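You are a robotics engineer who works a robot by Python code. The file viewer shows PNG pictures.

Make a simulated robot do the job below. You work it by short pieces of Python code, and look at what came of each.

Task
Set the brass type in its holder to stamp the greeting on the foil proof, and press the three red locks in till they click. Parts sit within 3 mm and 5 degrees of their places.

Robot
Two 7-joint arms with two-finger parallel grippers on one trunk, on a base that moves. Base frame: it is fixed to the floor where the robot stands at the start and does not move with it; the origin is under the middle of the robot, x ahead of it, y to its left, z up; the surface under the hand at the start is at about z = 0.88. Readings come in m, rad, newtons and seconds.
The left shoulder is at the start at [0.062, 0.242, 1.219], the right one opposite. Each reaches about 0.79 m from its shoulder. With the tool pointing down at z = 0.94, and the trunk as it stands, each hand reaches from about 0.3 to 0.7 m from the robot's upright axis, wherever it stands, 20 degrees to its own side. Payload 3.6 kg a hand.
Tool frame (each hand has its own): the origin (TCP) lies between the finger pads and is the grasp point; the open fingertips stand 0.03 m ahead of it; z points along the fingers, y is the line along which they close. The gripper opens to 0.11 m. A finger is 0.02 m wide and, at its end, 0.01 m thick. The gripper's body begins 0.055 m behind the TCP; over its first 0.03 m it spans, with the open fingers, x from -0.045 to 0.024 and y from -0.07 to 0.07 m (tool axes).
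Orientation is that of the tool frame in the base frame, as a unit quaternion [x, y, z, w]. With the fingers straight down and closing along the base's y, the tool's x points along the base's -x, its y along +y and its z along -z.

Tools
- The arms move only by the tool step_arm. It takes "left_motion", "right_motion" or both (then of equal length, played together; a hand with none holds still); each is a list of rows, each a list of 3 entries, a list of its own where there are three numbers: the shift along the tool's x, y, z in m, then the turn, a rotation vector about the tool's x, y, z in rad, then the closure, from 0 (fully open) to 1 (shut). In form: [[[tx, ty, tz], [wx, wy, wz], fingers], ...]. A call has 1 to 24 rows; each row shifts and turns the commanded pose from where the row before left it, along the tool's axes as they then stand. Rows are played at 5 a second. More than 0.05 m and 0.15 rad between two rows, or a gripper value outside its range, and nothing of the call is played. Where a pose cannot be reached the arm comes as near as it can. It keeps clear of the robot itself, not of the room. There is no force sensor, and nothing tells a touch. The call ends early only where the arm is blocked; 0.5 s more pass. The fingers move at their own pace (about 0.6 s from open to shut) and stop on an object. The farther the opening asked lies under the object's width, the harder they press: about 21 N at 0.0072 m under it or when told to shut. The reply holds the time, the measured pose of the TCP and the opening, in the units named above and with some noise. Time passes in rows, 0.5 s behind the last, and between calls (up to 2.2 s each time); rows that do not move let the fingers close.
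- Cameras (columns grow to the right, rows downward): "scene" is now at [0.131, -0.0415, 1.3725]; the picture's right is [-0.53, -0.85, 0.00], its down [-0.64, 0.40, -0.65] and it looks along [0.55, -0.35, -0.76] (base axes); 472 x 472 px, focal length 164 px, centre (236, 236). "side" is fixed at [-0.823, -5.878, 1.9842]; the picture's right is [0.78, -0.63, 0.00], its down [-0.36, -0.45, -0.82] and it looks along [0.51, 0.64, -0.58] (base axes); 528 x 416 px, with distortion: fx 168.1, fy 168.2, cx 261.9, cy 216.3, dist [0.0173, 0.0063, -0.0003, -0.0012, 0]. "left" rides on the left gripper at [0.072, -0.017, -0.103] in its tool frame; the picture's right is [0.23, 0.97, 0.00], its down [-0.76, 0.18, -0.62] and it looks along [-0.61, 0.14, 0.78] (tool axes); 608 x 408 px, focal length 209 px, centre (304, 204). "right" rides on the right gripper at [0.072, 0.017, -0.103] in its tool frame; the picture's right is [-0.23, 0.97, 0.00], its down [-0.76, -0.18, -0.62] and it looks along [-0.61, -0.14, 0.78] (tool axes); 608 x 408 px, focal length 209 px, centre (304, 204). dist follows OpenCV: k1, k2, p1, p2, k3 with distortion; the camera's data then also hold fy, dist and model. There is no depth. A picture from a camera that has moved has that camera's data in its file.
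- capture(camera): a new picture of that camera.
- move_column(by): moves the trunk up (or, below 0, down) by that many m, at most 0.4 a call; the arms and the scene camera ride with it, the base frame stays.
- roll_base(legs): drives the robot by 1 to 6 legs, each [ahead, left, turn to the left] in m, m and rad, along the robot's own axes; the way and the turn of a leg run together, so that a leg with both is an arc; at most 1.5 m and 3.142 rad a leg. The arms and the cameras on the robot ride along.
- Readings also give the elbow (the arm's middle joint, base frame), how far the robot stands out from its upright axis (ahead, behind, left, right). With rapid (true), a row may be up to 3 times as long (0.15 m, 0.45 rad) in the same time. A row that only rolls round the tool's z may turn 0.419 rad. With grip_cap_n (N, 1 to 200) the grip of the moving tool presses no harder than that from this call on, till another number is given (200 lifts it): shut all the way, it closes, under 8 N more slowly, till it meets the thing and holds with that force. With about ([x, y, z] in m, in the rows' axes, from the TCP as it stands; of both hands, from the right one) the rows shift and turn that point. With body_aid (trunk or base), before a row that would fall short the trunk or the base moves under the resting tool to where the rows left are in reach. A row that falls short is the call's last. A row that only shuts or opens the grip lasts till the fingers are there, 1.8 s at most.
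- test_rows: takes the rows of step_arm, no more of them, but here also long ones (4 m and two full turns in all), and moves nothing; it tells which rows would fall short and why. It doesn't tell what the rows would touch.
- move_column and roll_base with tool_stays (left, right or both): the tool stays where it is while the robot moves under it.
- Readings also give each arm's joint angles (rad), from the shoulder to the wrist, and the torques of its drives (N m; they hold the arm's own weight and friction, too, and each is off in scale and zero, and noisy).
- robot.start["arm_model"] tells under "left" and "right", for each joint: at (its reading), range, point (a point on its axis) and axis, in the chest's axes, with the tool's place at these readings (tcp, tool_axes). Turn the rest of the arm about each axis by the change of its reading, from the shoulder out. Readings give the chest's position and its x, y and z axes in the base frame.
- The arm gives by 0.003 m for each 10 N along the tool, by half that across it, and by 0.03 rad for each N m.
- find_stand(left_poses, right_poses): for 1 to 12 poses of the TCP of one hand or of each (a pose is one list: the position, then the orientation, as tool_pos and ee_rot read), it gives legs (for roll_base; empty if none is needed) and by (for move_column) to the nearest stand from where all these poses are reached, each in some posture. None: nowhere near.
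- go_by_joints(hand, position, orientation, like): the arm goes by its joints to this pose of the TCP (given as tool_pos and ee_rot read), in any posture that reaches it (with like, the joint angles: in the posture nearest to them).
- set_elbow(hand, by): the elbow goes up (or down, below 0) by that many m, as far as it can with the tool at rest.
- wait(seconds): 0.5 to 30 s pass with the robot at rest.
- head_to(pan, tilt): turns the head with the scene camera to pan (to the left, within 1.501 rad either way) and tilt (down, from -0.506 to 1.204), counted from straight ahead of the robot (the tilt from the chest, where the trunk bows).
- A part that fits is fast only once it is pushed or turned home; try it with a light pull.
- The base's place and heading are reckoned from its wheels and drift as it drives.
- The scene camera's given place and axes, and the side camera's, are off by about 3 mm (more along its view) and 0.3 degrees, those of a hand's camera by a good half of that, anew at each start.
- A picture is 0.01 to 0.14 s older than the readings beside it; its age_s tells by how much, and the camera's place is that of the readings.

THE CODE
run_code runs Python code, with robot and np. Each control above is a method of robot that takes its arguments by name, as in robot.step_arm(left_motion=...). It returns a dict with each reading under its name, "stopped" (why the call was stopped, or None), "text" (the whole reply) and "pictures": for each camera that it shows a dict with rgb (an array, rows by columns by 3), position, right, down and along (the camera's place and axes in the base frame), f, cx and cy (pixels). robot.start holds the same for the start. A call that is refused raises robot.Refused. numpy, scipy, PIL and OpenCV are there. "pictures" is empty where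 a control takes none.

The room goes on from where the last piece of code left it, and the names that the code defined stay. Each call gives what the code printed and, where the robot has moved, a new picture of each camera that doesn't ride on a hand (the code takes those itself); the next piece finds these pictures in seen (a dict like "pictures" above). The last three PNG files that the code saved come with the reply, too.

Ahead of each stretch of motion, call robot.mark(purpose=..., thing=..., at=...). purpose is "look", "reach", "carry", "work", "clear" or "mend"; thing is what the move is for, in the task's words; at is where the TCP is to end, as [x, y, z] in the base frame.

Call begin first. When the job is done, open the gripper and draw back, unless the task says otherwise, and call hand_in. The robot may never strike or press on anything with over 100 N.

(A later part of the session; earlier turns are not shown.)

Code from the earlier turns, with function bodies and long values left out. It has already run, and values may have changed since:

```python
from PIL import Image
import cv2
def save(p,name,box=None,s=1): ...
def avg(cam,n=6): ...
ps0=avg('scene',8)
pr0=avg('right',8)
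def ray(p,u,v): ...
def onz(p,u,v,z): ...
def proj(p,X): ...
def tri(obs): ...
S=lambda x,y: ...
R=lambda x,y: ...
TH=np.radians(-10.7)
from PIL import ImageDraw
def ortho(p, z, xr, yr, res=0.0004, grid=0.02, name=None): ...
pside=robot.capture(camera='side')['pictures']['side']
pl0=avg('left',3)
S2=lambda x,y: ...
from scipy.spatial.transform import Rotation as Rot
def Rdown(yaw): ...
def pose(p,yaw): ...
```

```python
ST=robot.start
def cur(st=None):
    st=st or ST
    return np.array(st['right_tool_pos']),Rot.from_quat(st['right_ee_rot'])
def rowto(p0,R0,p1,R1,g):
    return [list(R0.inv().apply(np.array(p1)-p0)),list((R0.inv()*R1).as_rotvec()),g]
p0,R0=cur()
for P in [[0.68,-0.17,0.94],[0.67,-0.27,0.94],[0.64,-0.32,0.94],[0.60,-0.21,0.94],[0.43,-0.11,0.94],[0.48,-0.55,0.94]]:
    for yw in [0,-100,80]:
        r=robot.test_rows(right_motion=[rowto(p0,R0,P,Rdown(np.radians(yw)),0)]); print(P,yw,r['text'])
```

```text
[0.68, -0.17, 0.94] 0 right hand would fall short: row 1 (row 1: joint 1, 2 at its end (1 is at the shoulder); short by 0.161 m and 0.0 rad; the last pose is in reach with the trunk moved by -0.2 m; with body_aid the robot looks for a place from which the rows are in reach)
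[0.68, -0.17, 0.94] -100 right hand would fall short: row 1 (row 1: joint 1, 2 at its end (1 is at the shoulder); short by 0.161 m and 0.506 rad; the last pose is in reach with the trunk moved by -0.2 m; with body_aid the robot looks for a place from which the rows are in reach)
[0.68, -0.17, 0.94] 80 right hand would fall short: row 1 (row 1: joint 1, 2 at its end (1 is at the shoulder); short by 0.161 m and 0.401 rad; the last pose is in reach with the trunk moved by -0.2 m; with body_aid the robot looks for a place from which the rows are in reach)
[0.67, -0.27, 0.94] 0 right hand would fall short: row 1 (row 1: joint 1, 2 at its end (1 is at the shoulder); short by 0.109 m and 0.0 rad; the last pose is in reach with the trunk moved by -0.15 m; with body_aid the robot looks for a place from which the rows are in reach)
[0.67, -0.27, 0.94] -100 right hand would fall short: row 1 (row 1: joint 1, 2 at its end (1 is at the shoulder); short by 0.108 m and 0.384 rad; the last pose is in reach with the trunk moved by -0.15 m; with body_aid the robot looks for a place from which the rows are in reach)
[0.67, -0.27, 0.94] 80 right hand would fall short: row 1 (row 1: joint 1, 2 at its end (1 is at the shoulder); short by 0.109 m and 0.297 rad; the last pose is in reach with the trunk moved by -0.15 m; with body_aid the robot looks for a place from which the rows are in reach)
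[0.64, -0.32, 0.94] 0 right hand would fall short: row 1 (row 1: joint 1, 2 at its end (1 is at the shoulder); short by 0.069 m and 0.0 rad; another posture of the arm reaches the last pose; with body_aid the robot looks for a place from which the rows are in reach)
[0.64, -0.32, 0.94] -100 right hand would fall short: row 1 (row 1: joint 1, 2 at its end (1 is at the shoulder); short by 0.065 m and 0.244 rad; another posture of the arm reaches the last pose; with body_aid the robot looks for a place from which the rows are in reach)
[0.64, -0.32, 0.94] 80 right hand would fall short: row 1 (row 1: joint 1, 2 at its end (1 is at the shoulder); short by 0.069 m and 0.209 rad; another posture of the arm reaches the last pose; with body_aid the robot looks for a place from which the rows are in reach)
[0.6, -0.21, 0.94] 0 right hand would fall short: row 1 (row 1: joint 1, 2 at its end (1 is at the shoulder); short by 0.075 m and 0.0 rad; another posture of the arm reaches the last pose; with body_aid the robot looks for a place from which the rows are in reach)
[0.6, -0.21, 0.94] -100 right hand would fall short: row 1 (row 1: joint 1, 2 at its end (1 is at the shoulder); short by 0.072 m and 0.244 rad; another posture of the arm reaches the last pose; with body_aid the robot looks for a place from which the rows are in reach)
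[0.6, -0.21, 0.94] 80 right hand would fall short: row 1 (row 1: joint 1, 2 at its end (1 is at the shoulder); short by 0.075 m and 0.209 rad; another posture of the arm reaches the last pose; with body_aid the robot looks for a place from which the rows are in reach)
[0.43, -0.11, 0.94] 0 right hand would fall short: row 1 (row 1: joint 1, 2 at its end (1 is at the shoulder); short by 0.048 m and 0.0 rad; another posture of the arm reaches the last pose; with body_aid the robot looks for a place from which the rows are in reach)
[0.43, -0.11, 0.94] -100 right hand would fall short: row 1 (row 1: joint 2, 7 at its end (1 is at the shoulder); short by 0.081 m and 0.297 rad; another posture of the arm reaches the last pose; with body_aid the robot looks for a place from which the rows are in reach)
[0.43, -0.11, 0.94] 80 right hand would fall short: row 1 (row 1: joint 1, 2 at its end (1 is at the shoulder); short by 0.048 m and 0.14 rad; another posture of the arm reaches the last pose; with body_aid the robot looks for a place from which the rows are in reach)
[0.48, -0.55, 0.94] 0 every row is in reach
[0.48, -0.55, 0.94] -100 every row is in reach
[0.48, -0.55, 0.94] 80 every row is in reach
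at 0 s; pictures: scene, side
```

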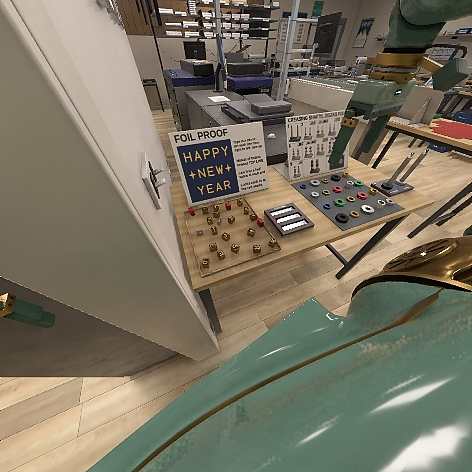

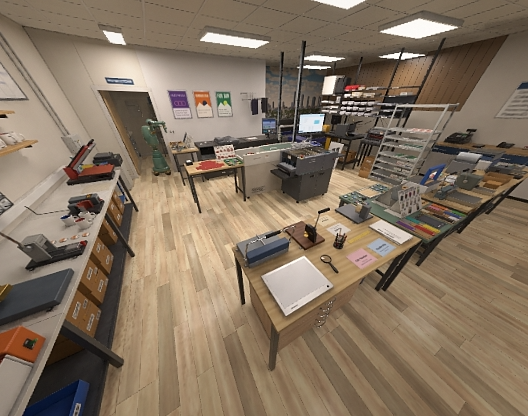

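```python
AM=robot.start['arm_model']['right']
Q0=np.array(AM['at']);RNG=np.array(AM['range']);PT=np.array(AM['point']);AX=np.array(AM['axis']);AX/=np.linalg.norm(AX,axis=1)[:,None]
TCP0=np.array(AM['tcp']);TA=np.array(AM['tool_axes']).T
def rotm(a,t):
    K=np.array([[0,-a[2],a[1]],[a[2],0,-a[0]],[-a[1],a[0],0]]);return np.eye(3)+np.sin(t)*K+(1-np.cos(t))*K@K
def chest(st): return np.array(st['chest position']),np.array(st['chest axes']).T
def fk(q,ch):
    Rm=ch[1].copy();t=ch[0].copy();pts=[];axs=[]
    for i in range(7):
        pts.append(Rm@PT[i]+t);axs.append(Rm@AX[i])
        Ri=rotm(AX[i],q[i]-Q0[i]); t=t+Rm@(PT[i]-Ri@PT[i]); Rm=Rm@Ri
    return Rm@TCP0+t,Rm@TA,np.array(pts),np.array(axs)
CH0=chest(ST)
p,Rm,pts,axs=fk(np.array(ST['right_joint angles']),CH0);print(p,Rm,pts)
def ik(P,Rt,q,ch,it=100,marg=0.03):
    q=np.array(q,float);Rt=Rt.as_matrix()
    for k in range(it):
        p,Rm,pts,axs=fk(q,ch)
        e=np.r_[np.array(P)-p,0.3*Rot.from_matrix(Rt@Rm.T).as_rotvec()]
        if np.linalg.norm(e)<1e-5: return q,True
        J=np.r_[np.cross(axs,p-pts).T,0.3*axs.T]
        dq=J.T@np.linalg.solve(J@J.T+1e-4*np.eye(6),e)
        lo=(q<=RNG[:,0]+marg+1e-6)&(dq<0);hi=(q>=RNG[:,1]-marg-1e-6)&(dq>0)
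        if (lo|hi).any():
            J[:,lo|hi]=0;dq=J.T@np.linalg.solve(J@J.T+1e-4*np.eye(6),e)
        dq*=min(1,0.3/np.abs(dq).max())
        q=np.clip(q+dq,RNG[:,0]+marg,RNG[:,1]-marg)
    return q,False
rng=np.random.default_rng(0)
np.set_printoptions(precision=4,suppress=True,linewidth=170)
for P in [[0.5,-0.3,1.02],[0.43,-0.11,0.94],[0.45,-0.53,0.94]]:
    print(P)
    sols=[]
    for k in range(60):
        q,ok=ik(P,Rdown(np.radians(0)),rng.uniform(RNG[:,0],RNG[:,1]),CH0)
        if ok: sols.append(q)
    sols.sort(key=lambda q:(np.sign(q[5]),np.sign(q[2]),q[0]))
    for q in sols: print(np.round(q,2),np.round(fk(q,CH0)[2][3],2),round(np.min(np.minimum(q-RNG[:,0],RNG[:,1]-q)),2))
```

```text
[ 0.31788338 -0.47260202  1.23144481] [[-1.00001374e+00  2.02492845e-03 -7.19566643e-04]
 [ 2.02616708e-03  9.99998579e-01  6.53115811e-05]
 [ 7.20338179e-04  6.25992030e-05 -1.00001577e+00]] [[ 0.06118718 -0.17420002  1.21967244]
 [ 0.06118718 -0.24220002  1.21966564]
 [ 0.04286967 -0.30878041  1.28291269]
 [ 0.02876877 -0.46895556  1.43358652]
 [ 0.12377122 -0.48455616  1.44312259]
 [ 0.31798615 -0.47266636  1.42140047]
 [ 0.31801329 -0.47261884  1.36640118]]
[0.5, -0.3, 1.02]
[ 1.04  0.71 -0.63  1.69  2.36 -2.83  1.89] [ 0.27 -0.43  1.09] 0.03
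[ 1.07  0.74 -0.68  1.69  2.29 -2.71  1.81] [ 0.27 -0.44  1.1 ] 0.15
[ 1.1   0.77 -0.74  1.69  2.25 -2.62  1.74] [ 0.27 -0.44  1.11] 0.24
[ 1.6   0.93 -1.49  1.69  2.16 -1.94  1.39] [ 0.27 -0.48  1.2 ] 0.71
[ 1.87  0.92 -1.86  1.69  2.19 -1.7   1.27] [ 0.27 -0.47  1.25] 0.68
[ 2.13  0.83 -2.23  1.69  2.26 -1.45  1.13] [ 0.27 -0.46  1.3 ] 0.34
[ 2.24  0.76 -2.42  1.69  2.32 -1.31  1.04] [ 0.28 -0.44  1.33] 0.15
[ 2.27  0.74 -2.46  1.69  2.34 -1.28  1.01] [ 0.28 -0.44  1.33] 0.1
[-1.12  2.26  1.07  1.69  2.22 -1.57  1.2 ] [ 0.27 -0.47  1.28] 0.03
[-0.82  2.46  0.58  1.69  2.39 -1.2   0.95] [ 0.28 -0.43  1.35] 0.11
[-0.82  2.47  0.57  1.69  2.39 -1.19  0.94] [ 0.28 -0.42  1.35] 0.1
[-0.77  2.54  0.46  1.69  2.47 -1.1   0.86] [ 0.28 -0.41  1.37] 0.03
[ 2.31 -0.37  2.54  1.69 -1.92 -1.07 -0.51] [ 0.32 -0.14  1.37] 0.03
[ 2.31 -0.37  2.54  1.69 -1.92 -1.07 -0.51] [ 0.32 -0.14  1.37] 0.03
[ 2.31 -0.37  2.54  1.69 -1.92 -1.07 -0.51] [ 0.32 -0.14  1.37] 0.03
[ 1.18  0.82 -0.88  1.69 -2.83  2.44  2.9 ] [ 0.27 -0.46  1.13] 0.03
[ 1.23  0.84 -0.94  1.69 -2.74  2.37  2.96] [ 0.27 -0.46  1.13] 0.04
[ 1.72  0.93 -1.64  1.69 -2.14  1.85 -2.97] [ 0.27 -0.48  1.22] 0.03
[ 1.72  0.93 -1.64  1.69 -2.14  1.85 -2.97] [ 0.27 -0.48  1.22] 0.03
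[ 1.88  0.91 -1.87  1.69 -1.98  1.7  -2.91] [ 0.27 -0.47  1.25] 0.09
[ 2.17  0.81 -2.3   1.69 -1.67  1.41 -2.84] [ 0.28 -0.45  1.31] 0.16
[ 2.23  0.77 -2.4   1.69 -1.58  1.33 -2.84] [ 0.28 -0.44  1.32] 0.16
[-0.88  2.4   0.69  1.69 -1.53  1.29 -2.84] [ 0.28 -0.44  1.33] 0.16
[-0.77  2.54  0.46  1.69 -1.27  1.1  -2.88] [ 0.28 -0.41  1.37] 0.03
[0.43, -0.11, 0.94]
[ 0.89  0.36 -0.86  1.88  2.1  -2.77  2.28] [ 0.28 -0.33  1.02] 0.1
[ 0.95  0.41 -0.95  1.88  2.02 -2.6   2.18] [ 0.29 -0.34  1.03] 0.27
[ 0.96  0.42 -0.96  1.88  2.02 -2.57  2.17] [ 0.29 -0.35  1.04] 0.29
[ 0.99  0.44 -1.01  1.88  1.99 -2.5   2.14] [ 0.3  -0.35  1.04] 0.36
[ 1.6   0.54 -1.76  1.88  1.92 -1.65  1.85] [ 0.34 -0.38  1.19] 0.63
[ 1.97  0.39 -2.22  1.88  2.   -1.16  1.68] [ 0.35 -0.34  1.29] 0.34
[ 0.88  0.36 -0.85  1.88  2.79  2.79  2.97] [ 0.28 -0.33  1.02] 0.03
[ 1.27  0.54 -1.35  1.88 -2.61  2.06 -2.55] [ 0.32 -0.38  1.11] 0.26
[ 1.4   0.55 -1.51  1.88 -2.44  1.89 -2.43] [ 0.33 -0.38  1.14] 0.42
[ 1.59  0.55 -1.74  1.88 -2.23  1.67 -2.29] [ 0.34 -0.38  1.19] 0.64
[ 1.59  0.55 -1.74  1.88 -2.22  1.66 -2.29] [ 0.34 -0.38  1.19] 0.64
[ 2.07  0.31 -2.36  1.88 -1.61  1.   -2.08] [ 0.35 -0.32  1.31] 0.21
[ 2.17  0.21 -2.49  1.88 -1.42  0.83 -2.09] [ 0.35 -0.29  1.34] 0.07
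[ 2.17  0.2  -2.51  1.88 -1.41  0.82 -2.09] [ 0.35 -0.29  1.34] 0.06
[ 2.19  0.17 -2.54  1.88 -1.36  0.78 -2.1 ] [ 0.34 -0.28  1.35] 0.03
[0.45, -0.53, 0.94]
[ 0.87  1.23 -0.76  1.43  1.92 -1.88  0.7 ] [ 0.16 -0.53  1.14] 0.94
[ 1.09  1.28 -1.08  1.43  1.96 -1.76  0.66] [ 0.16 -0.53  1.17] 0.9
[ 2.07  1.23 -2.39  1.43  2.16 -1.34  0.48] [ 0.18 -0.53  1.25] 0.17
[ 2.15  1.19 -2.52  1.43  2.19 -1.28  0.45] [ 0.19 -0.53  1.26] 0.05
[-1.1   1.91  0.79  1.43  2.15 -1.36  0.49] [ 0.18 -0.53  1.24] 0.05
[-0.93  1.99  0.51  1.43  2.23 -1.23  0.41] [ 0.2  -0.52  1.27] 0.22
[-0.8   2.18  0.14  1.43  2.47 -0.99  0.22] [ 0.22 -0.5   1.31] 0.35
[ 0.97  0.11  0.92  1.43  0.46 -2.67  0.05] [ 0.3  -0.3   1.03] 0.2
[ 0.98  0.11  0.93  1.43  0.45 -2.66  0.03] [ 0.31 -0.3   1.03] 0.21
[ 1.14  0.01  1.15  1.43 -0.07 -2.35 -0.36] [ 0.33 -0.27  1.07] 0.41
[ 1.3  -0.04  1.37  1.43 -0.45 -2.09 -0.61] [ 0.35 -0.26  1.11] 0.36
[ 1.51 -0.06  1.64  1.43 -0.86 -1.77 -0.84] [ 0.37 -0.25  1.16] 0.35
[ 1.81  0.03  2.03  1.43 -1.4  -1.34 -1.  ] [ 0.37 -0.28  1.25] 0.43
[-0.84  2.54 -0.28  1.43 -0.35  0.75  2.41] [ 0.28 -0.43  1.34] 0.03
[-0.83  2.53 -0.27  1.43 -0.37  0.75  2.43] [ 0.28 -0.43  1.34] 0.04
[-0.83  2.53 -0.27  1.43 -0.37  0.75  2.43] [ 0.28 -0.43  1.34] 0.04
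[-0.83  2.52 -0.26  1.43 -0.39  0.75  2.44] [ 0.28 -0.43  1.34] 0.04
[-0.79  2.3  -0.02  1.43 -0.94  0.88  2.74] [ 0.24 -0.47  1.32] 0.26
[ 0.7   1.14 -0.47  1.43 -2.64  2.05  2.51] [ 0.16 -0.52  1.11] 0.22
[ 0.72  1.15 -0.52  1.43 -2.6   2.02  2.54] [ 0.16 -0.52  1.12] 0.27
[ 0.92  1.25 -0.85  1.43 -2.37  1.84  2.66] [ 0.16 -0.53  1.15] 0.34
[ 0.98  1.26 -0.92  1.43 -2.33  1.81  2.68] [ 0.16 -0.53  1.16] 0.32
[ 2.14  1.19 -2.52  1.43 -1.67  1.28  2.87] [ 0.19 -0.53  1.26] 0.05
[ 2.15  1.19 -2.52  1.43 -1.66  1.28  2.88] [ 0.19 -0.53  1.26] 0.04
[-0.88  2.04  0.38  1.43 -1.48  1.16  2.88] [ 0.2  -0.52  1.28] 0.13
[0.57 0.8  0.06 1.43 2.83 2.58 1.93] [ 0.18 -0.47  1.04] 0.04
[0.9  0.17 0.82 1.43 1.36 2.83 0.89] [ 0.29 -0.32  1.02] 0.03
[0.9  0.17 0.82 1.43 1.36 2.83 0.89] [ 0.29 -0.32  1.02] 0.03
[0.9  0.17 0.82 1.43 1.36 2.83 0.89] [ 0.29 -0.32  1.02] 0.03
[0.9  0.17 0.82 1.43 1.36 2.83 0.89] [ 0.29 -0.32  1.02] 0.03
[1.   0.09 0.95 1.43 1.36 2.62 0.96] [ 0.31 -0.3   1.04] 0.25
[ 1.32 -0.04  1.39  1.43  1.27  2.06  1.12] [ 0.36 -0.26  1.11] 0.36
[2.11 0.27 2.47 1.43 0.53 0.9  1.77] [ 0.34 -0.34  1.32] 0.1
[2.12 0.27 2.47 1.43 0.52 0.9  1.78] [ 0.34 -0.34  1.32] 0.09
[2.15 0.31 2.52 1.43 0.43 0.86 1.85] [ 0.33 -0.35  1.33] 0.04
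at 0 s; pictures: none, as the robot has not moved
```

```python
for z in [0,0.15,0.3]:
    print('z',z)
    print([tuple(np.round(onz(pr0,u,0,z)[:2],2)) for u in range(250,608,40)])
    print([tuple(np.round(onz(pl0,u,0,z)[:2],2)) for u in range(100,400,40)])
print({k:v for k,v in pside.items() if k!='rgb'})
def projside(X):
    p=pside; d=np.atleast_2d(X)-p['position']
    c=np.stack([d@p['right'],d@p['down'],d@p['along']],-1)
    K=np.array([[p['f'],0,p['cx']],[0,p['fy'],p['cy']],[0,0,1]])
    return cv2.projectPoints(c,np.zeros(3),np.zeros(3),K,np.array(p['dist']))[0][:,0]
psd=avg('side',6)
box=(135,110,195,190);s=14
im=Image.fromarray(psd['rgb'].astype(np.uint8)).crop(box).resize((60*s,80*s),Image.LANCZOS);d=ImageDraw.Draw(im)
def dl(P,c):
    uv=(projside(np.array(P,float))-box[:2])*s; d.line([tuple(x) for x in uv],fill=c)
dl([[-.27,-.25,0],[.2,-.25,0],[.2,.25,0],[-.27,.25,0],[-.27,-.25,0]],'red')
dl([[0,0,0],[0,0,1.4]],'cyan');dl([[.3,-.02,0],[.3,-.02,1.4]],'yellow');dl([[.15,0,0],[.15,0,1.4]],'magenta')
im.save('a.png')
poses=[pose(P,np.radians(y)) for P,y in [([0.69,-0.17,0.94],80),([0.67,-0.27,0.94],80),([0.64,-0.38,0.94],80),([0.43,-0.11,0.94],40),([0.378,-0.355,0.94],0),([0.48,-0.55,0.94],80),([0.39,-0.53,0.94],80),([0.41,-0.44,0.94],80)]]
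print(robot.find_stand(right_poses=poses)['text'])
```

```text
z 0
[(np.float64(0.06), np.float64(-0.67)), (np.float64(0.1), np.float64(-0.49)), (np.float64(0.15), np.float64(-0.31)), (np.float64(0.19), np.float64(-0.13)), (np.float64(0.23), np.float64(0.05)), (np.float64(0.27), np.float64(0.23)), (np.float64(0.31), np.float64(0.4)), (np.float64(0.35), np.float64(0.58)), (np.float64(0.4), np.float64(0.76))]
[(np.float64(0.35), np.float64(-0.62)), (np.float64(0.32), np.float64(-0.46)), (np.float64(0.28), np.float64(-0.3)), (np.float64(0.24), np.float64(-0.14)), (np.float64(0.2), np.float64(0.02)), (np.float64(0.16), np.float64(0.18)), (np.float64(0.13), np.float64(0.34)), (np.float64(0.09), np.float64(0.5))]
z 0.15
[(np.float64(0.08), np.float64(-0.64)), (np.float64(0.12), np.float64(-0.49)), (np.float64(0.16), np.float64(-0.33)), (np.float64(0.19), np.float64(-0.17)), (np.float64(0.23), np.float64(-0.01)), (np.float64(0.27), np.float64(0.15)), (np.float64(0.31), np.float64(0.31)), (np.float64(0.34), np.float64(0.47)), (np.float64(0.38), np.float64(0.62))]
[(np.float64(0.34), np.float64(-0.52)), (np.float64(0.31), np.float64(-0.38)), (np.float64(0.28), np.float64(-0.24)), (np.float64(0.25), np.float64(-0.1)), (np.float64(0.21), np.float64(0.05)), (np.float64(0.18), np.float64(0.19)), (np.float64(0.15), np.float64(0.33)), (np.float64(0.11), np.float64(0.47))]
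z 0.3
[(np.float64(0.1), np.float64(-0.62)), (np.float64(0.14), np.float64(-0.48)), (np.float64(0.17), np.float64(-0.34)), (np.float64(0.2), np.float64(-0.2)), (np.float64(0.23), np.float64(-0.07)), (np.float64(0.27), np.float64(0.07)), (np.float64(0.3), np.float64(0.21)), (np.float64(0.33), np.float64(0.35)), (np.float64(0.36), np.float64(0.49))]
[(np.float64(0.34), np.float64(-0.41)), (np.float64(0.31), np.float64(-0.29)), (np.float64(0.28), np.float64(-0.17)), (np.float64(0.25), np.float64(-0.05)), (np.float64(0.22), np.float64(0.07)), (np.float64(0.19), np.float64(0.19)), (np.float64(0.17), np.float64(0.31)), (np.float64(0.14), np.float64(0.43))]
{'position': array([-0.823 , -5.878 ,  1.9842]), 'right': array([ 0.7784, -0.6277,  0.    ]), 'down': array([-0.3626, -0.4497, -0.8163]), 'along': array([ 0.5124,  0.6354, -0.5777]), 'f': 168.1, 'cx': 261.9, 'cy': 216.3, 'fy': 168.2, 'dist': array([ 0.0173,  0.0063, -0.0003, -0.0012,  0.    ]), 'model': 'radial', 'age_s': 0.105}
legs: [[0.0, 0.0, 0.262]]
by: -0.2
at 0 s; pictures: scene, side, a.png
```

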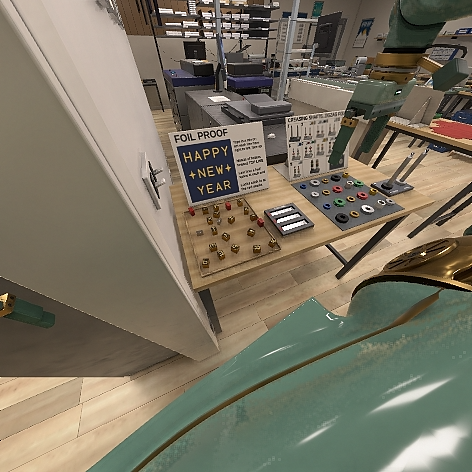

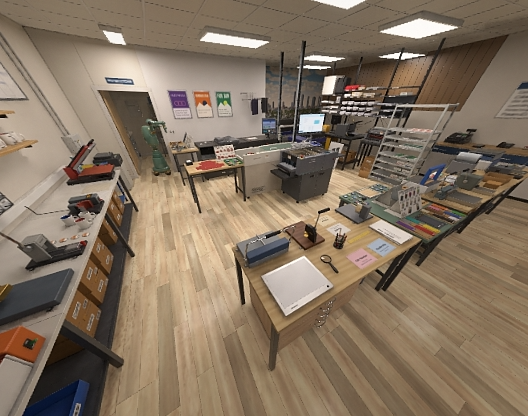

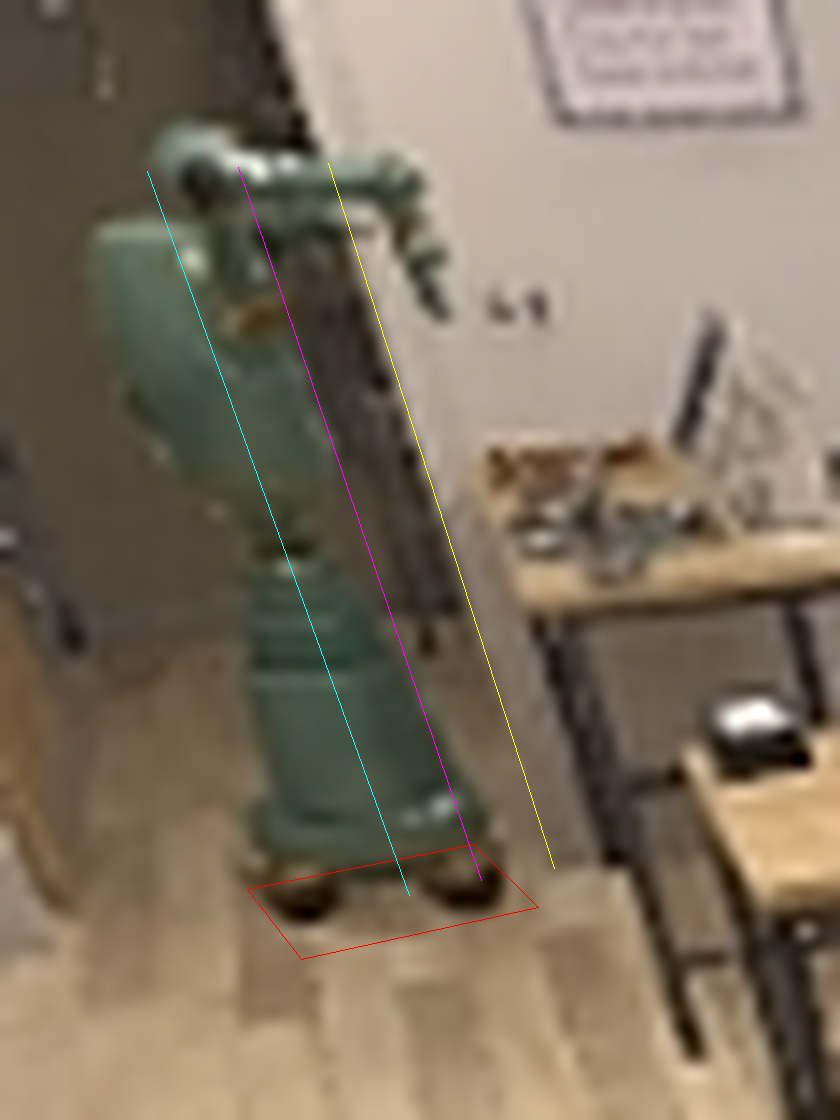

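```python
def chest_at(bx,by,h):
    Rz=Rot.from_euler('z',h).as_matrix()
    return Rz@CH0[0]+[bx,by,0],Rz@CH0[1]
QN=np.array([1.5,0.9,-1.4,1.7,2.16,-1.95,0.0])
def ik_center(P,Rt,q,ch,n=25):
    q,ok=ik(P,Rt,q,ch)
    if not ok: return q,False
    mid=RNG.mean(1);hw=(RNG[:,1]-RNG[:,0])/2
    for k in range(n):
        p,Rm,pts,axs=fk(q,ch);J=np.r_[np.cross(axs,p-pts).T,0.3*axs.T]
        nn=np.linalg.svd(J)[2][-1]
        g=-((q-mid)/hw)**5/hw
        st=nn*(nn@g);st*=min(1,0.1/max(1e-9,np.abs(st).max()))
        q2,ok=ik(P,Rt,q+st,ch,20)
        if ok:q=q2
    return q,True
pts_=[[0.69,-0.17],[0.67,-0.275],[0.65,-0.325],[0.56,-0.15],[0.43,-0.11],[0.385,-0.29],[0.378,-0.355],[0.48,-0.55],[0.39,-0.53],[0.41,-0.44],[0.5,-0.45]]
for b in [(0,0,0.45),(0,-0.08,0.45),(0.02,-0.05,0.35),(0.0,-0.12,0.4),(0.0,-0.1,0.55)]:
    ch=chest_at(*b);print(b,fk(Q0,ch)[2][1])
    for P in pts_:
        out=[]
        for z in [0.93,1.0]:
            q,ok=ik_center(P+[z],Rdown(np.radians(80)),QN,ch,10)
            out.append((np.round(q,2),ok,round(np.min(np.minimum(q-RNG[:,0],RNG[:,1]-q)),2)))
        print(P,*out[0],*out[1])
```

```text
(0, 0, 0.45) [ 0.1604 -0.1915  1.2197]
[0.69, -0.17] [ 1.31  0.92 -1.25  1.12  1.92 -1.79 -0.21] True 0.94 [ 1.48  0.96 -1.32  1.18  2.07 -1.95 -0.11] True 0.79
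[0.67, -0.275] [ 1.23  1.17 -1.23  1.22  1.96 -1.72 -0.39] True 0.9 [ 1.42  1.21 -1.28  1.28  2.09 -1.92 -0.28] True 0.77
[0.65, -0.325] [ 1.18  1.3  -1.23  1.28  1.99 -1.66 -0.48] True 0.87 [ 1.37  1.34 -1.26  1.33  2.1  -1.88 -0.37] True 0.76
[0.56, -0.15] [ 1.27  1.2  -1.37  1.82  1.9  -1.71  0.2 ] True 0.69 [ 1.48  1.23 -1.42  1.87  2.1  -1.89  0.3 ] True 0.64
[0.43, -0.11] [ 1.25  1.22 -1.47  2.3   1.79 -1.73  0.68] True 0.21 [ 1.51  1.26 -1.49  2.36  2.07 -1.88  0.76] True 0.15
[0.385, -0.29] [ 1.02  1.91 -1.49  2.43  1.62 -1.24  0.  ] True 0.08 [ 1.43  2.01 -1.51  2.48  1.99 -1.64  0.03] False 0.03
[0.378, -0.355] [ 1.03  2.08 -1.58  2.34  1.66 -1.09 -0.33] True 0.18 [ 1.29  2.2  -1.48  2.4   1.98 -1.46 -0.32] True 0.12
[0.48, -0.55] [ 1.27  1.92 -1.69  1.44  2.16 -1.28 -1.14] True 0.65 [ 1.41  2.   -1.55  1.49  2.19 -1.61 -0.99] True 0.57
[0.39, -0.53] [ 1.23  2.18 -1.77  1.79  2.03 -1.12 -1.11] True 0.39 [ 1.4   2.28 -1.61  1.84  2.13 -1.52 -0.97] True 0.28
[0.41, -0.44] [ 1.11  2.1  -1.64  2.03  1.88 -1.09 -0.73] True 0.46 [ 1.33  2.21 -1.52  2.09  2.07 -1.49 -0.65] True 0.36
[0.5, -0.45] [ 1.13  1.87 -1.52  1.71  2.02 -1.27 -0.77] True 0.7 [ 1.3   1.94 -1.43  1.76  2.14 -1.59 -0.66] True 0.63
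(0, -0.08, 0.45) [ 0.1604 -0.2715  1.2197]
[0.69, -0.17] [ 1.35  0.74 -1.27  1.05  1.9  -1.82 -0.1 ] True 0.96 [ 1.51  0.79 -1.34  1.12  2.05 -1.97  0.01] True 0.81
[0.67, -0.275] [ 1.28  1.04 -1.26  1.26  1.94 -1.77 -0.2 ] True 0.92 [ 1.47  1.08 -1.33  1.32  2.09 -1.94 -0.09] True 0.78
[0.65, -0.325] [ 1.24  1.19 -1.26  1.37  1.96 -1.71 -0.26] True 0.91 [ 1.43  1.23 -1.31  1.42  2.1  -1.91 -0.15] True 0.76
[0.56, -0.15] [ 1.34  0.98 -1.43  1.75  1.9  -1.76  0.37] True 0.76 [ 1.55  1.01 -1.48  1.8   2.1  -1.9   0.45] True 0.71
[0.43, -0.11] [ 1.36  0.94 -1.55  2.18  1.83 -1.79  0.86] True 0.33 [ 1.61  0.96 -1.59  2.24  2.07 -1.86  0.92] True 0.28
[0.385, -0.29] [ 1.17  1.63 -1.52  2.48  1.65 -1.5   0.4 ] False 0.03 [ 1.32  1.68 -1.36  2.48  2.04 -1.75  0.4 ] False 0.03
[0.378, -0.355] [ 1.01  1.88 -1.48  2.47  1.59 -1.27  0.09] True 0.04 [ 1.47  1.96 -1.54  2.48  2.02 -1.68  0.09] False 0.03
[0.48, -0.55] [ 1.16  1.93 -1.57  1.72  2.03 -1.23 -0.84] True 0.64 [ 1.33  2.01 -1.47  1.77  2.14 -1.57 -0.72] True 0.56
[0.39, -0.53] [ 1.1   2.16 -1.67  2.06  1.87 -1.04 -0.79] True 0.41 [ 1.33  2.28 -1.55  2.11  2.06 -1.47 -0.7 ] True 0.29
[0.41, -0.44] [ 1.05  2.01 -1.53  2.23  1.75 -1.15 -0.37] True 0.28 [ 1.28  2.11 -1.45  2.29  2.01 -1.5  -0.33] True 0.23
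[0.5, -0.45] [ 1.09  1.8  -1.42  1.9   1.92 -1.32 -0.46] True 0.61 [ 1.27  1.86 -1.35  1.95  2.09 -1.62 -0.37] True 0.56
(0.02, -0.05, 0.35) [ 0.1605 -0.2565  1.2197]
[0.69, -0.17] [ 1.36  0.68 -1.29  1.07  1.89 -1.83 -0.11] True 0.97 [ 1.52  0.72 -1.35  1.14  2.06 -1.97 -0.  ] True 0.81
[0.67, -0.275] [ 1.3   0.97 -1.27  1.26  1.93 -1.79 -0.22] True 0.94 [ 1.48  1.01 -1.34  1.32  2.08 -1.94 -0.12] True 0.78
[0.65, -0.325] [ 1.26  1.11 -1.27  1.36  1.94 -1.74 -0.29] True 0.92 [ 1.45  1.15 -1.33  1.41  2.09 -1.92 -0.18] True 0.77
[0.56, -0.15] [ 1.36  0.93 -1.44  1.77  1.9  -1.78  0.35] True 0.74 [ 1.56  0.95 -1.49  1.82  2.1  -1.9   0.43] True 0.69
[0.43, -0.11] [ 1.37  0.9  -1.57  2.21  1.83 -1.8   0.84] True 0.3 [ 1.62  0.91 -1.6   2.27  2.07 -1.86  0.9 ] True 0.25
[0.385, -0.29] [ 1.17  1.6  -1.52  2.48  1.65 -1.52  0.33] False 0.03 [ 1.3   1.65 -1.33  2.48  2.04 -1.76  0.34] False 0.03
[0.378, -0.355] [ 1.02  1.84 -1.45  2.45  1.62 -1.3   0.01] True 0.06 [ 1.43  1.92 -1.5   2.48  2.01 -1.68  0.03] False 0.03
[0.48, -0.55] [ 1.13  1.85 -1.5   1.68  2.03 -1.28 -0.88] True 0.72 [ 1.3   1.92 -1.42  1.73  2.14 -1.6  -0.76] True 0.65
[0.39, -0.53] [ 1.11  2.09 -1.63  2.01  1.89 -1.11 -0.83] True 0.48 [ 1.32  2.19 -1.52  2.07  2.07 -1.49 -0.74] True 0.38
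[0.41, -0.44] [ 1.05  1.95 -1.49  2.2   1.77 -1.2  -0.42] True 0.31 [ 1.26  2.04 -1.41  2.25  2.03 -1.52 -0.38] True 0.26
[0.5, -0.45] [ 1.08  1.72 -1.37  1.87  1.92 -1.37 -0.49] True 0.64 [ 1.26  1.78 -1.32  1.92  2.1  -1.66 -0.4 ] True 0.59
(0.0, -0.12, 0.4) [ 0.1507 -0.3193  1.2197]
[0.69, -0.17] [ 1.39  0.53 -1.26  0.88  1.86 -1.84 -0.1 ] True 0.84 [ 1.52  0.57 -1.32  0.95  2.02 -1.99  0.01] True 0.85
[0.67, -0.275] [ 1.33  0.86 -1.28  1.18  1.92 -1.8  -0.13] True 0.95 [ 1.5   0.9  -1.35  1.24  2.07 -1.95 -0.03] True 0.79
[0.65, -0.325] [ 1.29  1.02 -1.28  1.33  1.93 -1.77 -0.17] True 0.93 [ 1.48  1.06 -1.35  1.38  2.09 -1.93 -0.06] True 0.77
[0.56, -0.15] [ 1.38  0.78 -1.45  1.63  1.91 -1.8   0.41] True 0.88 [ 1.57  0.81 -1.5   1.68  2.1  -1.9   0.49] True 0.76
[0.43, -0.11] [ 1.42  0.73 -1.59  2.05  1.86 -1.8   0.89] True 0.47 [ 1.64  0.75 -1.61  2.1   2.08 -1.85  0.94] True 0.41
[0.385, -0.29] [ 1.15  1.39 -1.44  2.46  1.71 -1.67  0.6 ] True 0.05 [ 1.34  1.42 -1.34  2.48  2.07 -1.88  0.66] False 0.03
[0.378, -0.355] [ 1.05  1.66 -1.41  2.48  1.64 -1.48  0.32] True 0.03 [ 1.35  1.7  -1.39  2.48  2.03 -1.74  0.32] False 0.03
[0.48, -0.55] [ 1.1   1.83 -1.46  1.82  1.96 -1.29 -0.65] True 0.69 [ 1.27  1.9  -1.38  1.87  2.11 -1.6  -0.55] True 0.64
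[0.39, -0.53] [ 1.07  2.05 -1.57  2.16  1.79 -1.11 -0.56] True 0.35 [ 1.3   2.16 -1.48  2.22  2.03 -1.49 -0.5 ] True 0.29
[0.41, -0.44] [ 1.05  1.85 -1.44  2.29  1.73 -1.29 -0.14] True 0.23 [ 1.25  1.94 -1.36  2.34  2.01 -1.58 -0.1 ] True 0.17
[0.5, -0.45] [ 1.1   1.65 -1.35  1.95  1.89 -1.44 -0.26] True 0.57 [ 1.28  1.71 -1.3   2.    2.08 -1.71 -0.17] True 0.51
(0.0, -0.1, 0.55) [ 0.1788 -0.2745  1.2197]
[0.69, -0.17] [ 1.33  0.89 -1.29  1.18  1.92 -1.79 -0.02] True 0.94 [ 1.5   0.93 -1.35  1.24  2.08 -1.95  0.08] True 0.79
[0.67, -0.275] [ 1.25  1.18 -1.28  1.37  1.96 -1.71 -0.15] True 0.91 [ 1.44  1.22 -1.33  1.43  2.1  -1.91 -0.04] True 0.76
[0.65, -0.325] [ 1.19  1.33 -1.27  1.47  1.97 -1.64 -0.22] True 0.89 [ 1.39  1.38 -1.3   1.52  2.11 -1.87 -0.11] True 0.75
[0.56, -0.15] [ 1.32  1.09 -1.42  1.83  1.9  -1.74  0.42] True 0.69 [ 1.53  1.12 -1.46  1.88  2.1  -1.89  0.51] True 0.64
[0.43, -0.11] [ 1.34  1.02 -1.54  2.23  1.82 -1.78  0.93] True 0.28 [ 1.59  1.04 -1.58  2.29  2.07 -1.86  1.  ] True 0.22
[0.385, -0.29] [ 1.07  1.71 -1.48  2.48  1.62 -1.41  0.4 ] False 0.03 [ 1.36  1.77 -1.43  2.48  2.05 -1.71  0.39] False 0.03
[0.378, -0.355] [ 1.16  1.97 -1.66  2.48  1.58 -1.25  0.08] False 0.03 [ 1.71  2.08 -1.73  2.48  2.07 -1.82  0.13] False 0.03
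[0.48, -0.55] [ 1.19  2.06 -1.68  1.8   2.02 -1.16 -0.85] True 0.5 [ 1.36  2.16 -1.54  1.85  2.13 -1.53 -0.73] True 0.41
[0.39, -0.53] [ 1.04  2.27 -1.75  2.12  1.85 -0.91 -0.82] True 0.29 [ 1.32  2.43 -1.61  2.17  2.05 -1.4  -0.73] True 0.14
[0.41, -0.44] [ 1.04  2.13 -1.62  2.29  1.69 -1.05 -0.35] True 0.22 [ 1.3   2.26 -1.51  2.35  1.99 -1.45 -0.33] True 0.16
[0.5, -0.45] [ 1.1   1.93 -1.51  1.98  1.9  -1.22 -0.45] True 0.54 [ 1.28  2.01 -1.42  2.03  2.08 -1.54 -0.37] True 0.49
at 0 s; pictures: none, as the robot has not moved
```

```python
robot.mark(purpose='reach',thing='brass type',at=[0.455,-0.344,1.23])
ST=robot.roll_base(legs=[[0,0,0.33]]);print(ST['text'])
pr1=avg('right',6);ps1=avg('scene',6)
save(pr1,'a.png',None,2)
ortho(pr1,0.908,(0.32,0.74),(-0.62,-0.04),0.0004,name='b.png')
save(ps1,'c.png',(190,90,400,300),5)
```

```text
clock: 1.3
left_tool_pos: [0.2607, 0.3418, 1.1002]
left_ee_rot: [-0.159, 0.987, 0.0, 0.0]
left_grip_width: 0.1101
left_joint angles: [1.759, 1.07, -1.377, 2.297, 2.519, -2.159, 2.0]
left_joint torques: [11.29, -0.45, 7.45, -0.49, 0.01, -0.01, 0.02]
left_elbow: [0.0674, 0.5483, 1.236]
right_tool_pos: [0.4502, -0.3472, 1.2316]
right_ee_rot: [-0.157, 0.988, -0.001, 0.0]
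right_grip_width: 0.1098
right_joint angles: [0.398, 2.353, -0.241, 1.888, 2.862, -1.761, 0.607]
right_joint torques: [5.61, 12.85, 7.44, -4.17, -0.12, 0.01, -0.08]
right_elbow: [0.1744, -0.4343, 1.4353]
trunk travel left (down, up): [-0.335, 0.428]
robot x, y, heading: [-0.0013, -0.0016, 0.32]
stands out: [0.411, 0.298, 0.567, 0.543]
chest position: [0.0407, 0.0141, 1.2205]
chest axes: [[0.9434, 0.3098, -0.1186], [-0.3121, 0.9501, -0.0005], [0.1125, 0.0375, 0.9929]]
head pan, tilt: [-0.562, 0.86]
at 1 s; pictures: scene, side, a.png, b.png, c.png
```

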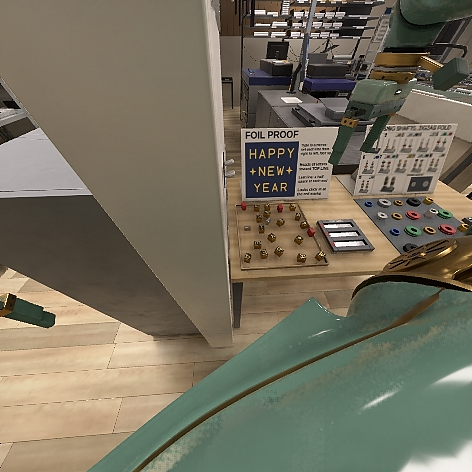

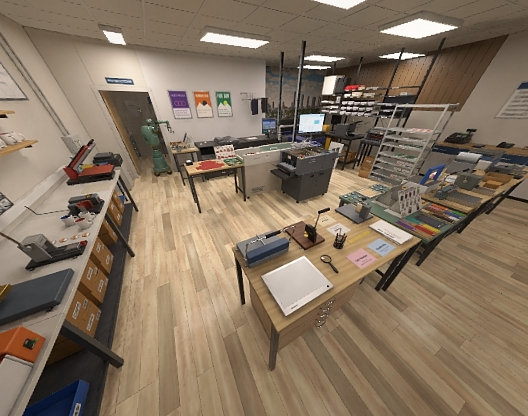

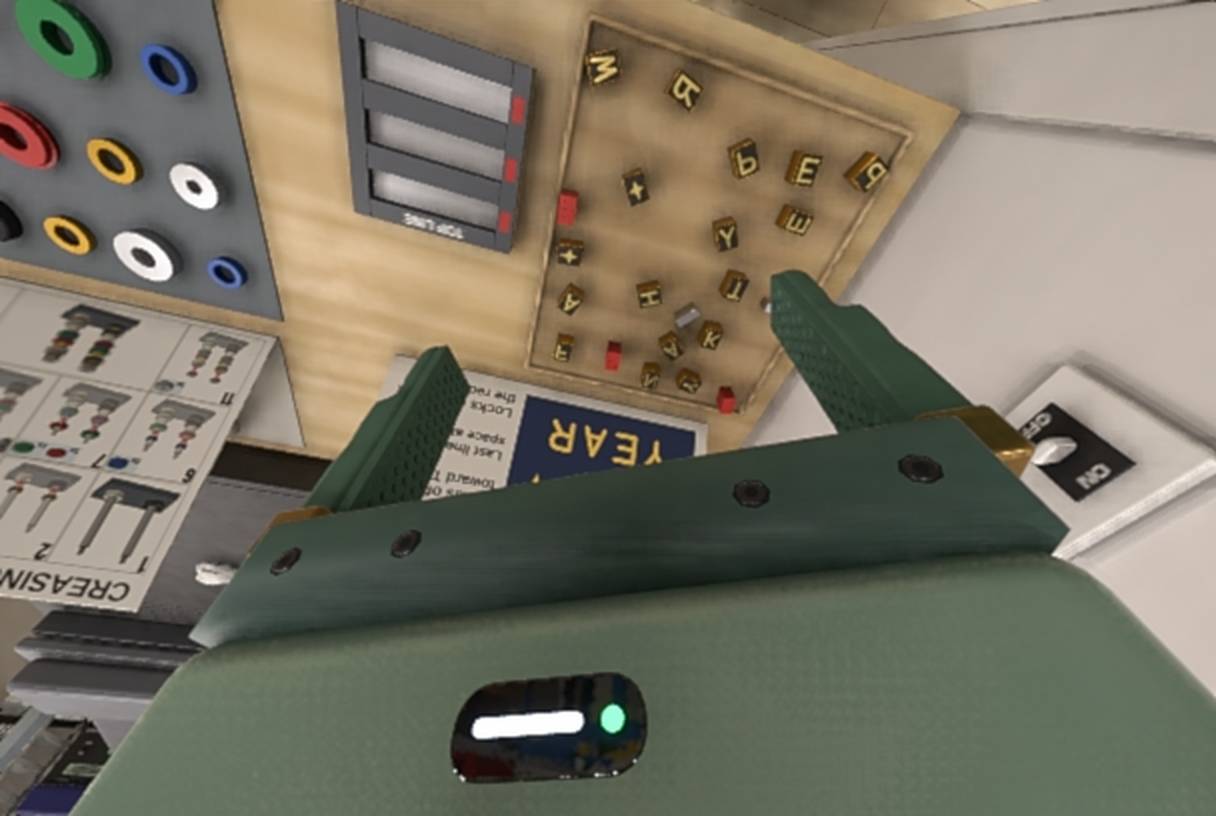

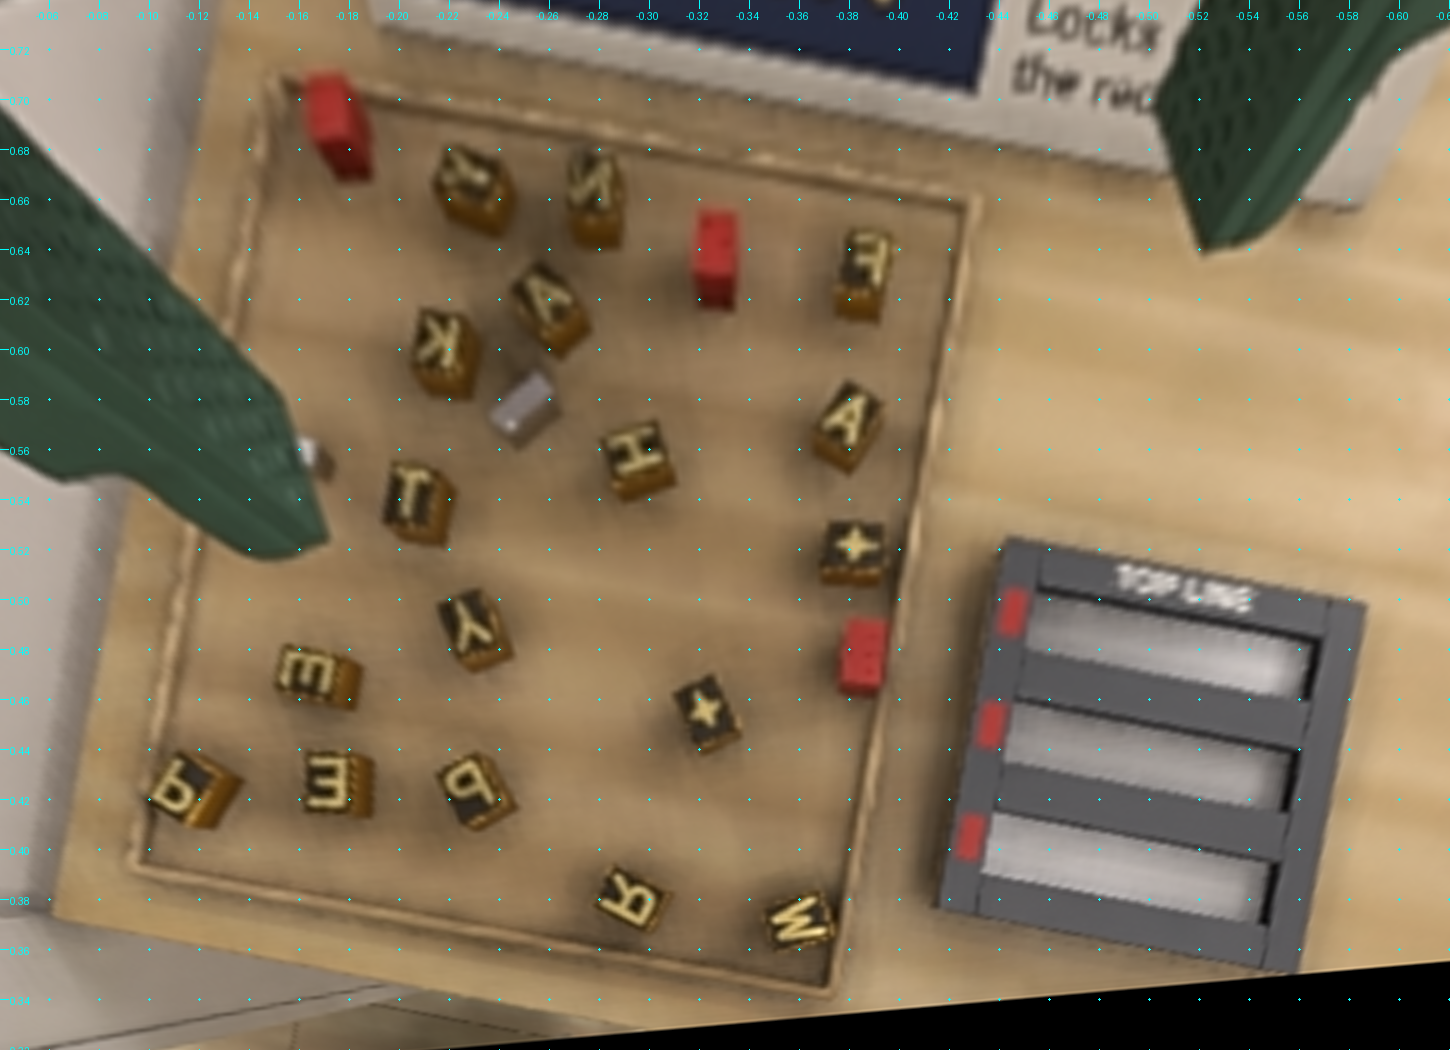

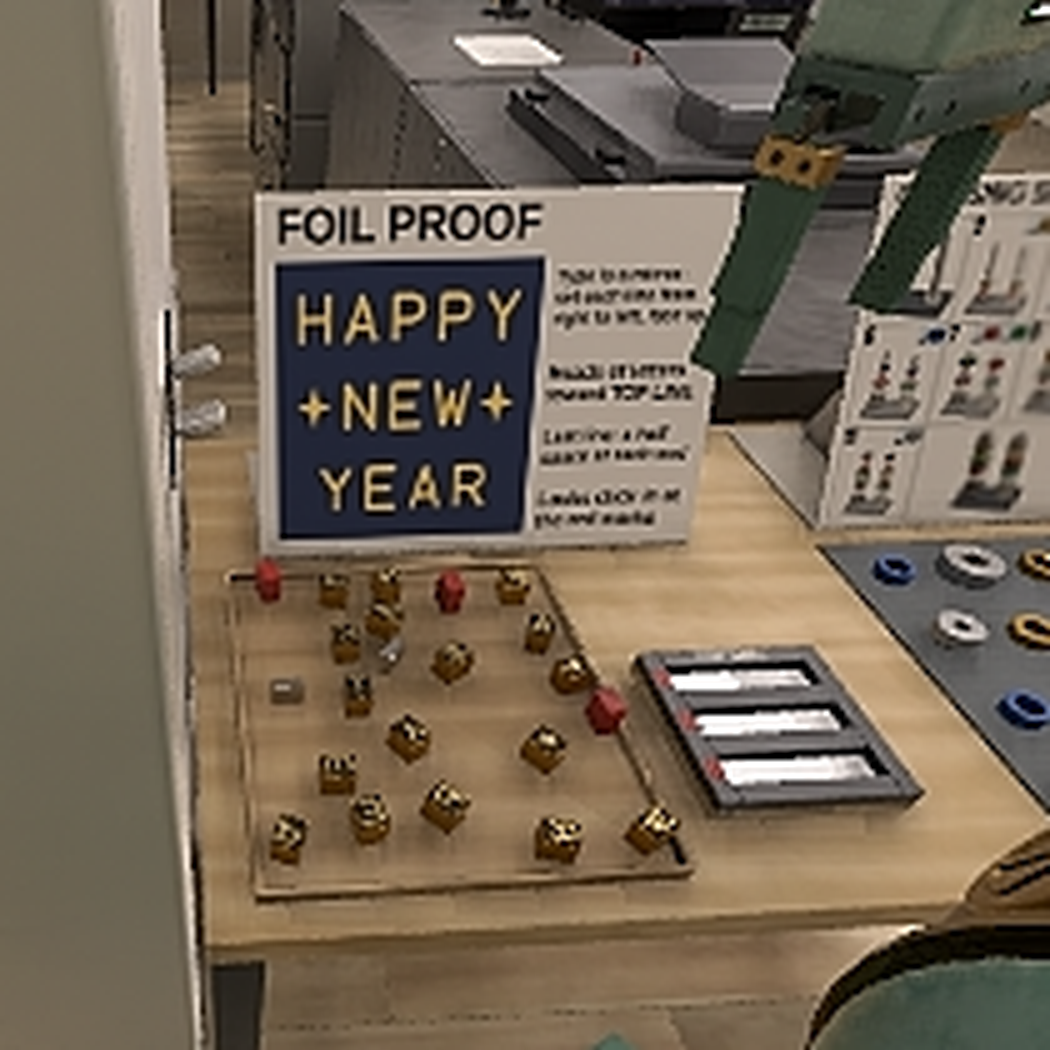

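```python
CH=chest(ST)
qc=np.array(ST['right_joint angles'])
PA=[0.48,-0.35,1.06];RA=Rdown(np.radians(15))
qa,ok=ik_center(PA,RA,np.array([1.5,1.2,-1.4,1.9,2.16,-1.95,1.0]),CH);print(qa,ok)
for t in np.linspace(0,1,11):
    p,Rm,pts,axs=fk(qc+(qa-qc)*t,CH);print(round(t,1),p,Rm[:,2],pts[3],pts[5])
# wall, switch and card
S1=lambda x,y:(ps1,190+x/5,90+y/5)
R1=lambda x,y:(pr1,x/2,y/2)
print('switch tip',tri([S1(215,412),R1(1033,452)]),tri([S1(215,355),R1(1033,452)]))
S0=lambda x,y:(ps0,x/2.5,y/2.5)
print('card TL',tri([S1(255,193),S0(420,333)]))
print('card BL',onz(*R1(708,424),0.882),onz(*R1(395,355),0.882))
print('table corner',onz(*R1(959,110),0.881),onz(*R1(742,445),0.881))
```

```text
[ 1.3024  1.6558 -1.1048  1.9982  2.2938 -1.9964  1.0673] True
0.0 [ 0.4501 -0.348   1.2308] [-0.0019 -0.0037 -0.9999] [ 0.1746 -0.4343  1.4331] [ 0.4505 -0.3474  1.4207]
0.1 [ 0.4446 -0.37    1.215 ] [-0.0014  0.0146 -0.9998] [ 0.167  -0.4537  1.4122] [ 0.4448 -0.3728  1.405 ]
0.2 [ 0.4404 -0.3865  1.1964] [-0.0047  0.0323 -0.9994] [ 0.1624 -0.4705  1.3897] [ 0.4412 -0.3927  1.3863]
0.3 [ 0.438  -0.3974  1.176 ] [-0.0106  0.048  -0.9987] [ 0.1612 -0.4846  1.3662] [ 0.44   -0.4066  1.3657]
0.4 [ 0.4377 -0.4029  1.1547] [-0.0177  0.0604 -0.998 ] [ 0.1633 -0.4958  1.3425] [ 0.4411 -0.4145  1.3443]
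0.5 [ 0.4398 -0.4035  1.1338] [-0.0248  0.0678 -0.9973] [ 0.1687 -0.5042  1.3192] [ 0.4445 -0.4164  1.3232]
0.6 [ 0.4441 -0.3994  1.114 ] [-0.0302  0.0692 -0.9971] [ 0.1772 -0.5098  1.297 ] [ 0.4498 -0.4126  1.3034]
0.7 [ 0.4506 -0.3914  1.0962] [-0.0323  0.0635 -0.9974] [ 0.1887 -0.5126  1.2765] [ 0.4567 -0.4035  1.2856]
0.8 [ 0.4589 -0.3801  1.0809] [-0.0292  0.0501 -0.9983] [ 0.2027 -0.5127  1.2584] [ 0.4644 -0.3897  1.2705]
0.9 [ 0.4688 -0.366   1.0687] [-0.019   0.0288 -0.9993] [ 0.2188 -0.5103  1.2431] [ 0.4724 -0.3716  1.2586]
1.0 [ 0.48 -0.35  1.06] [ 0.     -0.     -0.9999] [ 0.2365 -0.5055  1.231 ] [ 0.48   -0.3501  1.2499]
switch tip (array([ 0.5286, -0.0881,  1.1575]), [array([0.15, 0.44]), array([0.53, 0.9 ])]) (array([ 0.529 , -0.0936,  1.1739]), [array([2.14, 5.36]), array([ 7.31, 11.2 ])])
card TL (array([ 0.821 , -0.1882,  1.1687]), [array([-0.01,  0.14]), array([-0.06, -0.17])])
card BL [ 0.7517 -0.1793  0.882 ] [ 0.6741 -0.5987  0.882 ]
table corner [ 0.3729 -0.0443  0.881 ] [ 0.7886 -0.1186  0.881 ]
at 1 s; pictures: none, as the robot has not moved
```

```python
qa2,ok=ik(PA,RA,qa+np.array([0.15,0,-0.3,0,0,0.2,0]),CH);print(qa2,ok)
robot.mark(purpose='reach',thing='brass type H',at=PA)
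ST=robot.go_by_joints(hand='right',position=PA,orientation=list(RA.as_quat()),like=list(qa2));print(ST['text'])
L=[robot.capture(camera='right') for _ in range(8)]
print(L[0].keys())
for r in L: print(r['right_tool_pos'],r['right_ee_rot'],r['pictures']['right']['position'],r['pictures']['right']['along'],r['clock'])
pr2=avg('right',6)
save(pr2,'a.png',None,2)
ortho(pr2,0.908,(0.32,0.74),(-0.62,-0.04),0.0004,name='b.png')
```

```text
[ 1.5163  1.6492 -1.3046  1.9983  2.2982 -2.0258  1.0842] True
clock: 3.6
left_tool_pos: [0.2605, 0.3411, 1.1003]
left_ee_rot: [-0.158, 0.987, 0.0, -0.002]
left_grip_width: 0.1101
left_joint angles: [1.766, 1.068, -1.377, 2.297, 2.529, -2.162, 2.005]
left_joint torques: [11.25, -0.08, 7.3, -0.65, 0.05, -0.03, 0.01]
left_elbow: [0.0682, 0.5501, 1.2375]
right_tool_pos: [0.4801, -0.3509, 1.0588]
right_ee_rot: [-0.13, 0.992, -0.001, 0.001]
right_grip_width: 0.1098
right_joint angles: [1.251, 1.658, -1.052, 2.004, 2.293, -1.993, 1.072]
right_joint torques: [6.13, 7.32, 10.06, 0.01, -0.12, 0.16, -0.08]
right_elbow: [0.2379, -0.5054, 1.232]
trunk travel left (down, up): [-0.335, 0.428]
robot x, y, heading: [-0.0013, -0.0016, 0.32]
stands out: [0.411, 0.298, 0.566, 0.617]
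chest position: [0.0416, 0.0138, 1.2204]
chest axes: [[0.9432, 0.3097, -0.1199], [-0.3119, 0.9501, 0.0001], [0.1139, 0.0373, 0.9928]]
head pan, tilt: [-0.562, 0.86]
dict_keys(['stopped', 'text', 'taken', 'pictures'])
Traceback (most recent call last):
  File "code11", line 7, in <module>
    for r in L: print(r['right_tool_pos'],r['right_ee_rot'],r['pictures']['right']['position'],r['pictures']['right']['along'],r['clock'])
                      ~^^^^^^^^^^^^^^^^^^
KeyError: 'right_tool_pos'
at 4 s; pictures: scene, side
```

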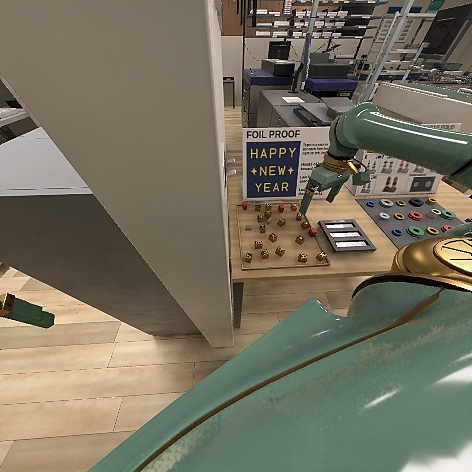

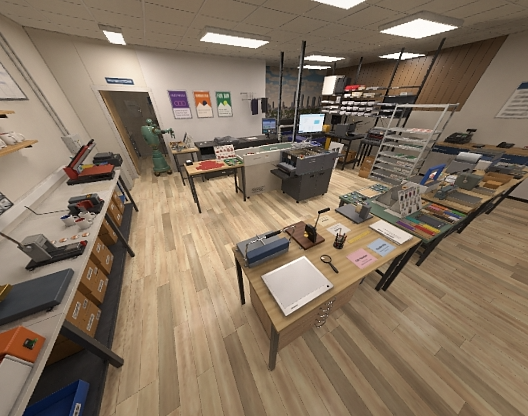

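```python
print(L[0]['text'],L[0]['taken'])
for r in L: print(r['pictures']['right']['position'],r['pictures']['right']['along'],r['pictures']['right']['right'],r['pictures']['right']['age_s'])
pr2=avg('right',6)
save(pr2,'a.png',None,2)
ortho(pr2,0.908,(0.32,0.74),(-0.62,-0.04),0.0004,name='b.png')
```

```text
taken 
[ 0.4039 -0.3522  1.1623] [ 0.6231  0.0178 -0.7819] [-0.0304  0.9995 -0.0014] 0.112
[ 0.4039 -0.3522  1.1623] [ 0.6231  0.0178 -0.7819] [-0.0304  0.9995 -0.0014] 0.112
[ 0.4039 -0.3522  1.1623] [ 0.6231  0.0178 -0.7819] [-0.0304  0.9995 -0.0014] 0.112
[ 0.4039 -0.3522  1.1623] [ 0.6231  0.0178 -0.7819] [-0.0304  0.9995 -0.0014] 0.112
[ 0.4039 -0.3522  1.1623] [ 0.6231  0.0178 -0.7819] [-0.0304  0.9995 -0.0014] 0.112
[ 0.4039 -0.3522  1.1623] [ 0.6231  0.0178 -0.7819] [-0.0304  0.9995 -0.0014] 0.112
[ 0.4039 -0.3522  1.1623] [ 0.6231  0.0178 -0.7819] [-0.0304  0.9995 -0.0014] 0.112
[ 0.4039 -0.3522  1.1623] [ 0.6231  0.0178 -0.7819] [-0.0304  0.9995 -0.0014] 0.112
at 4 s; pictures: a.png, b.png
```

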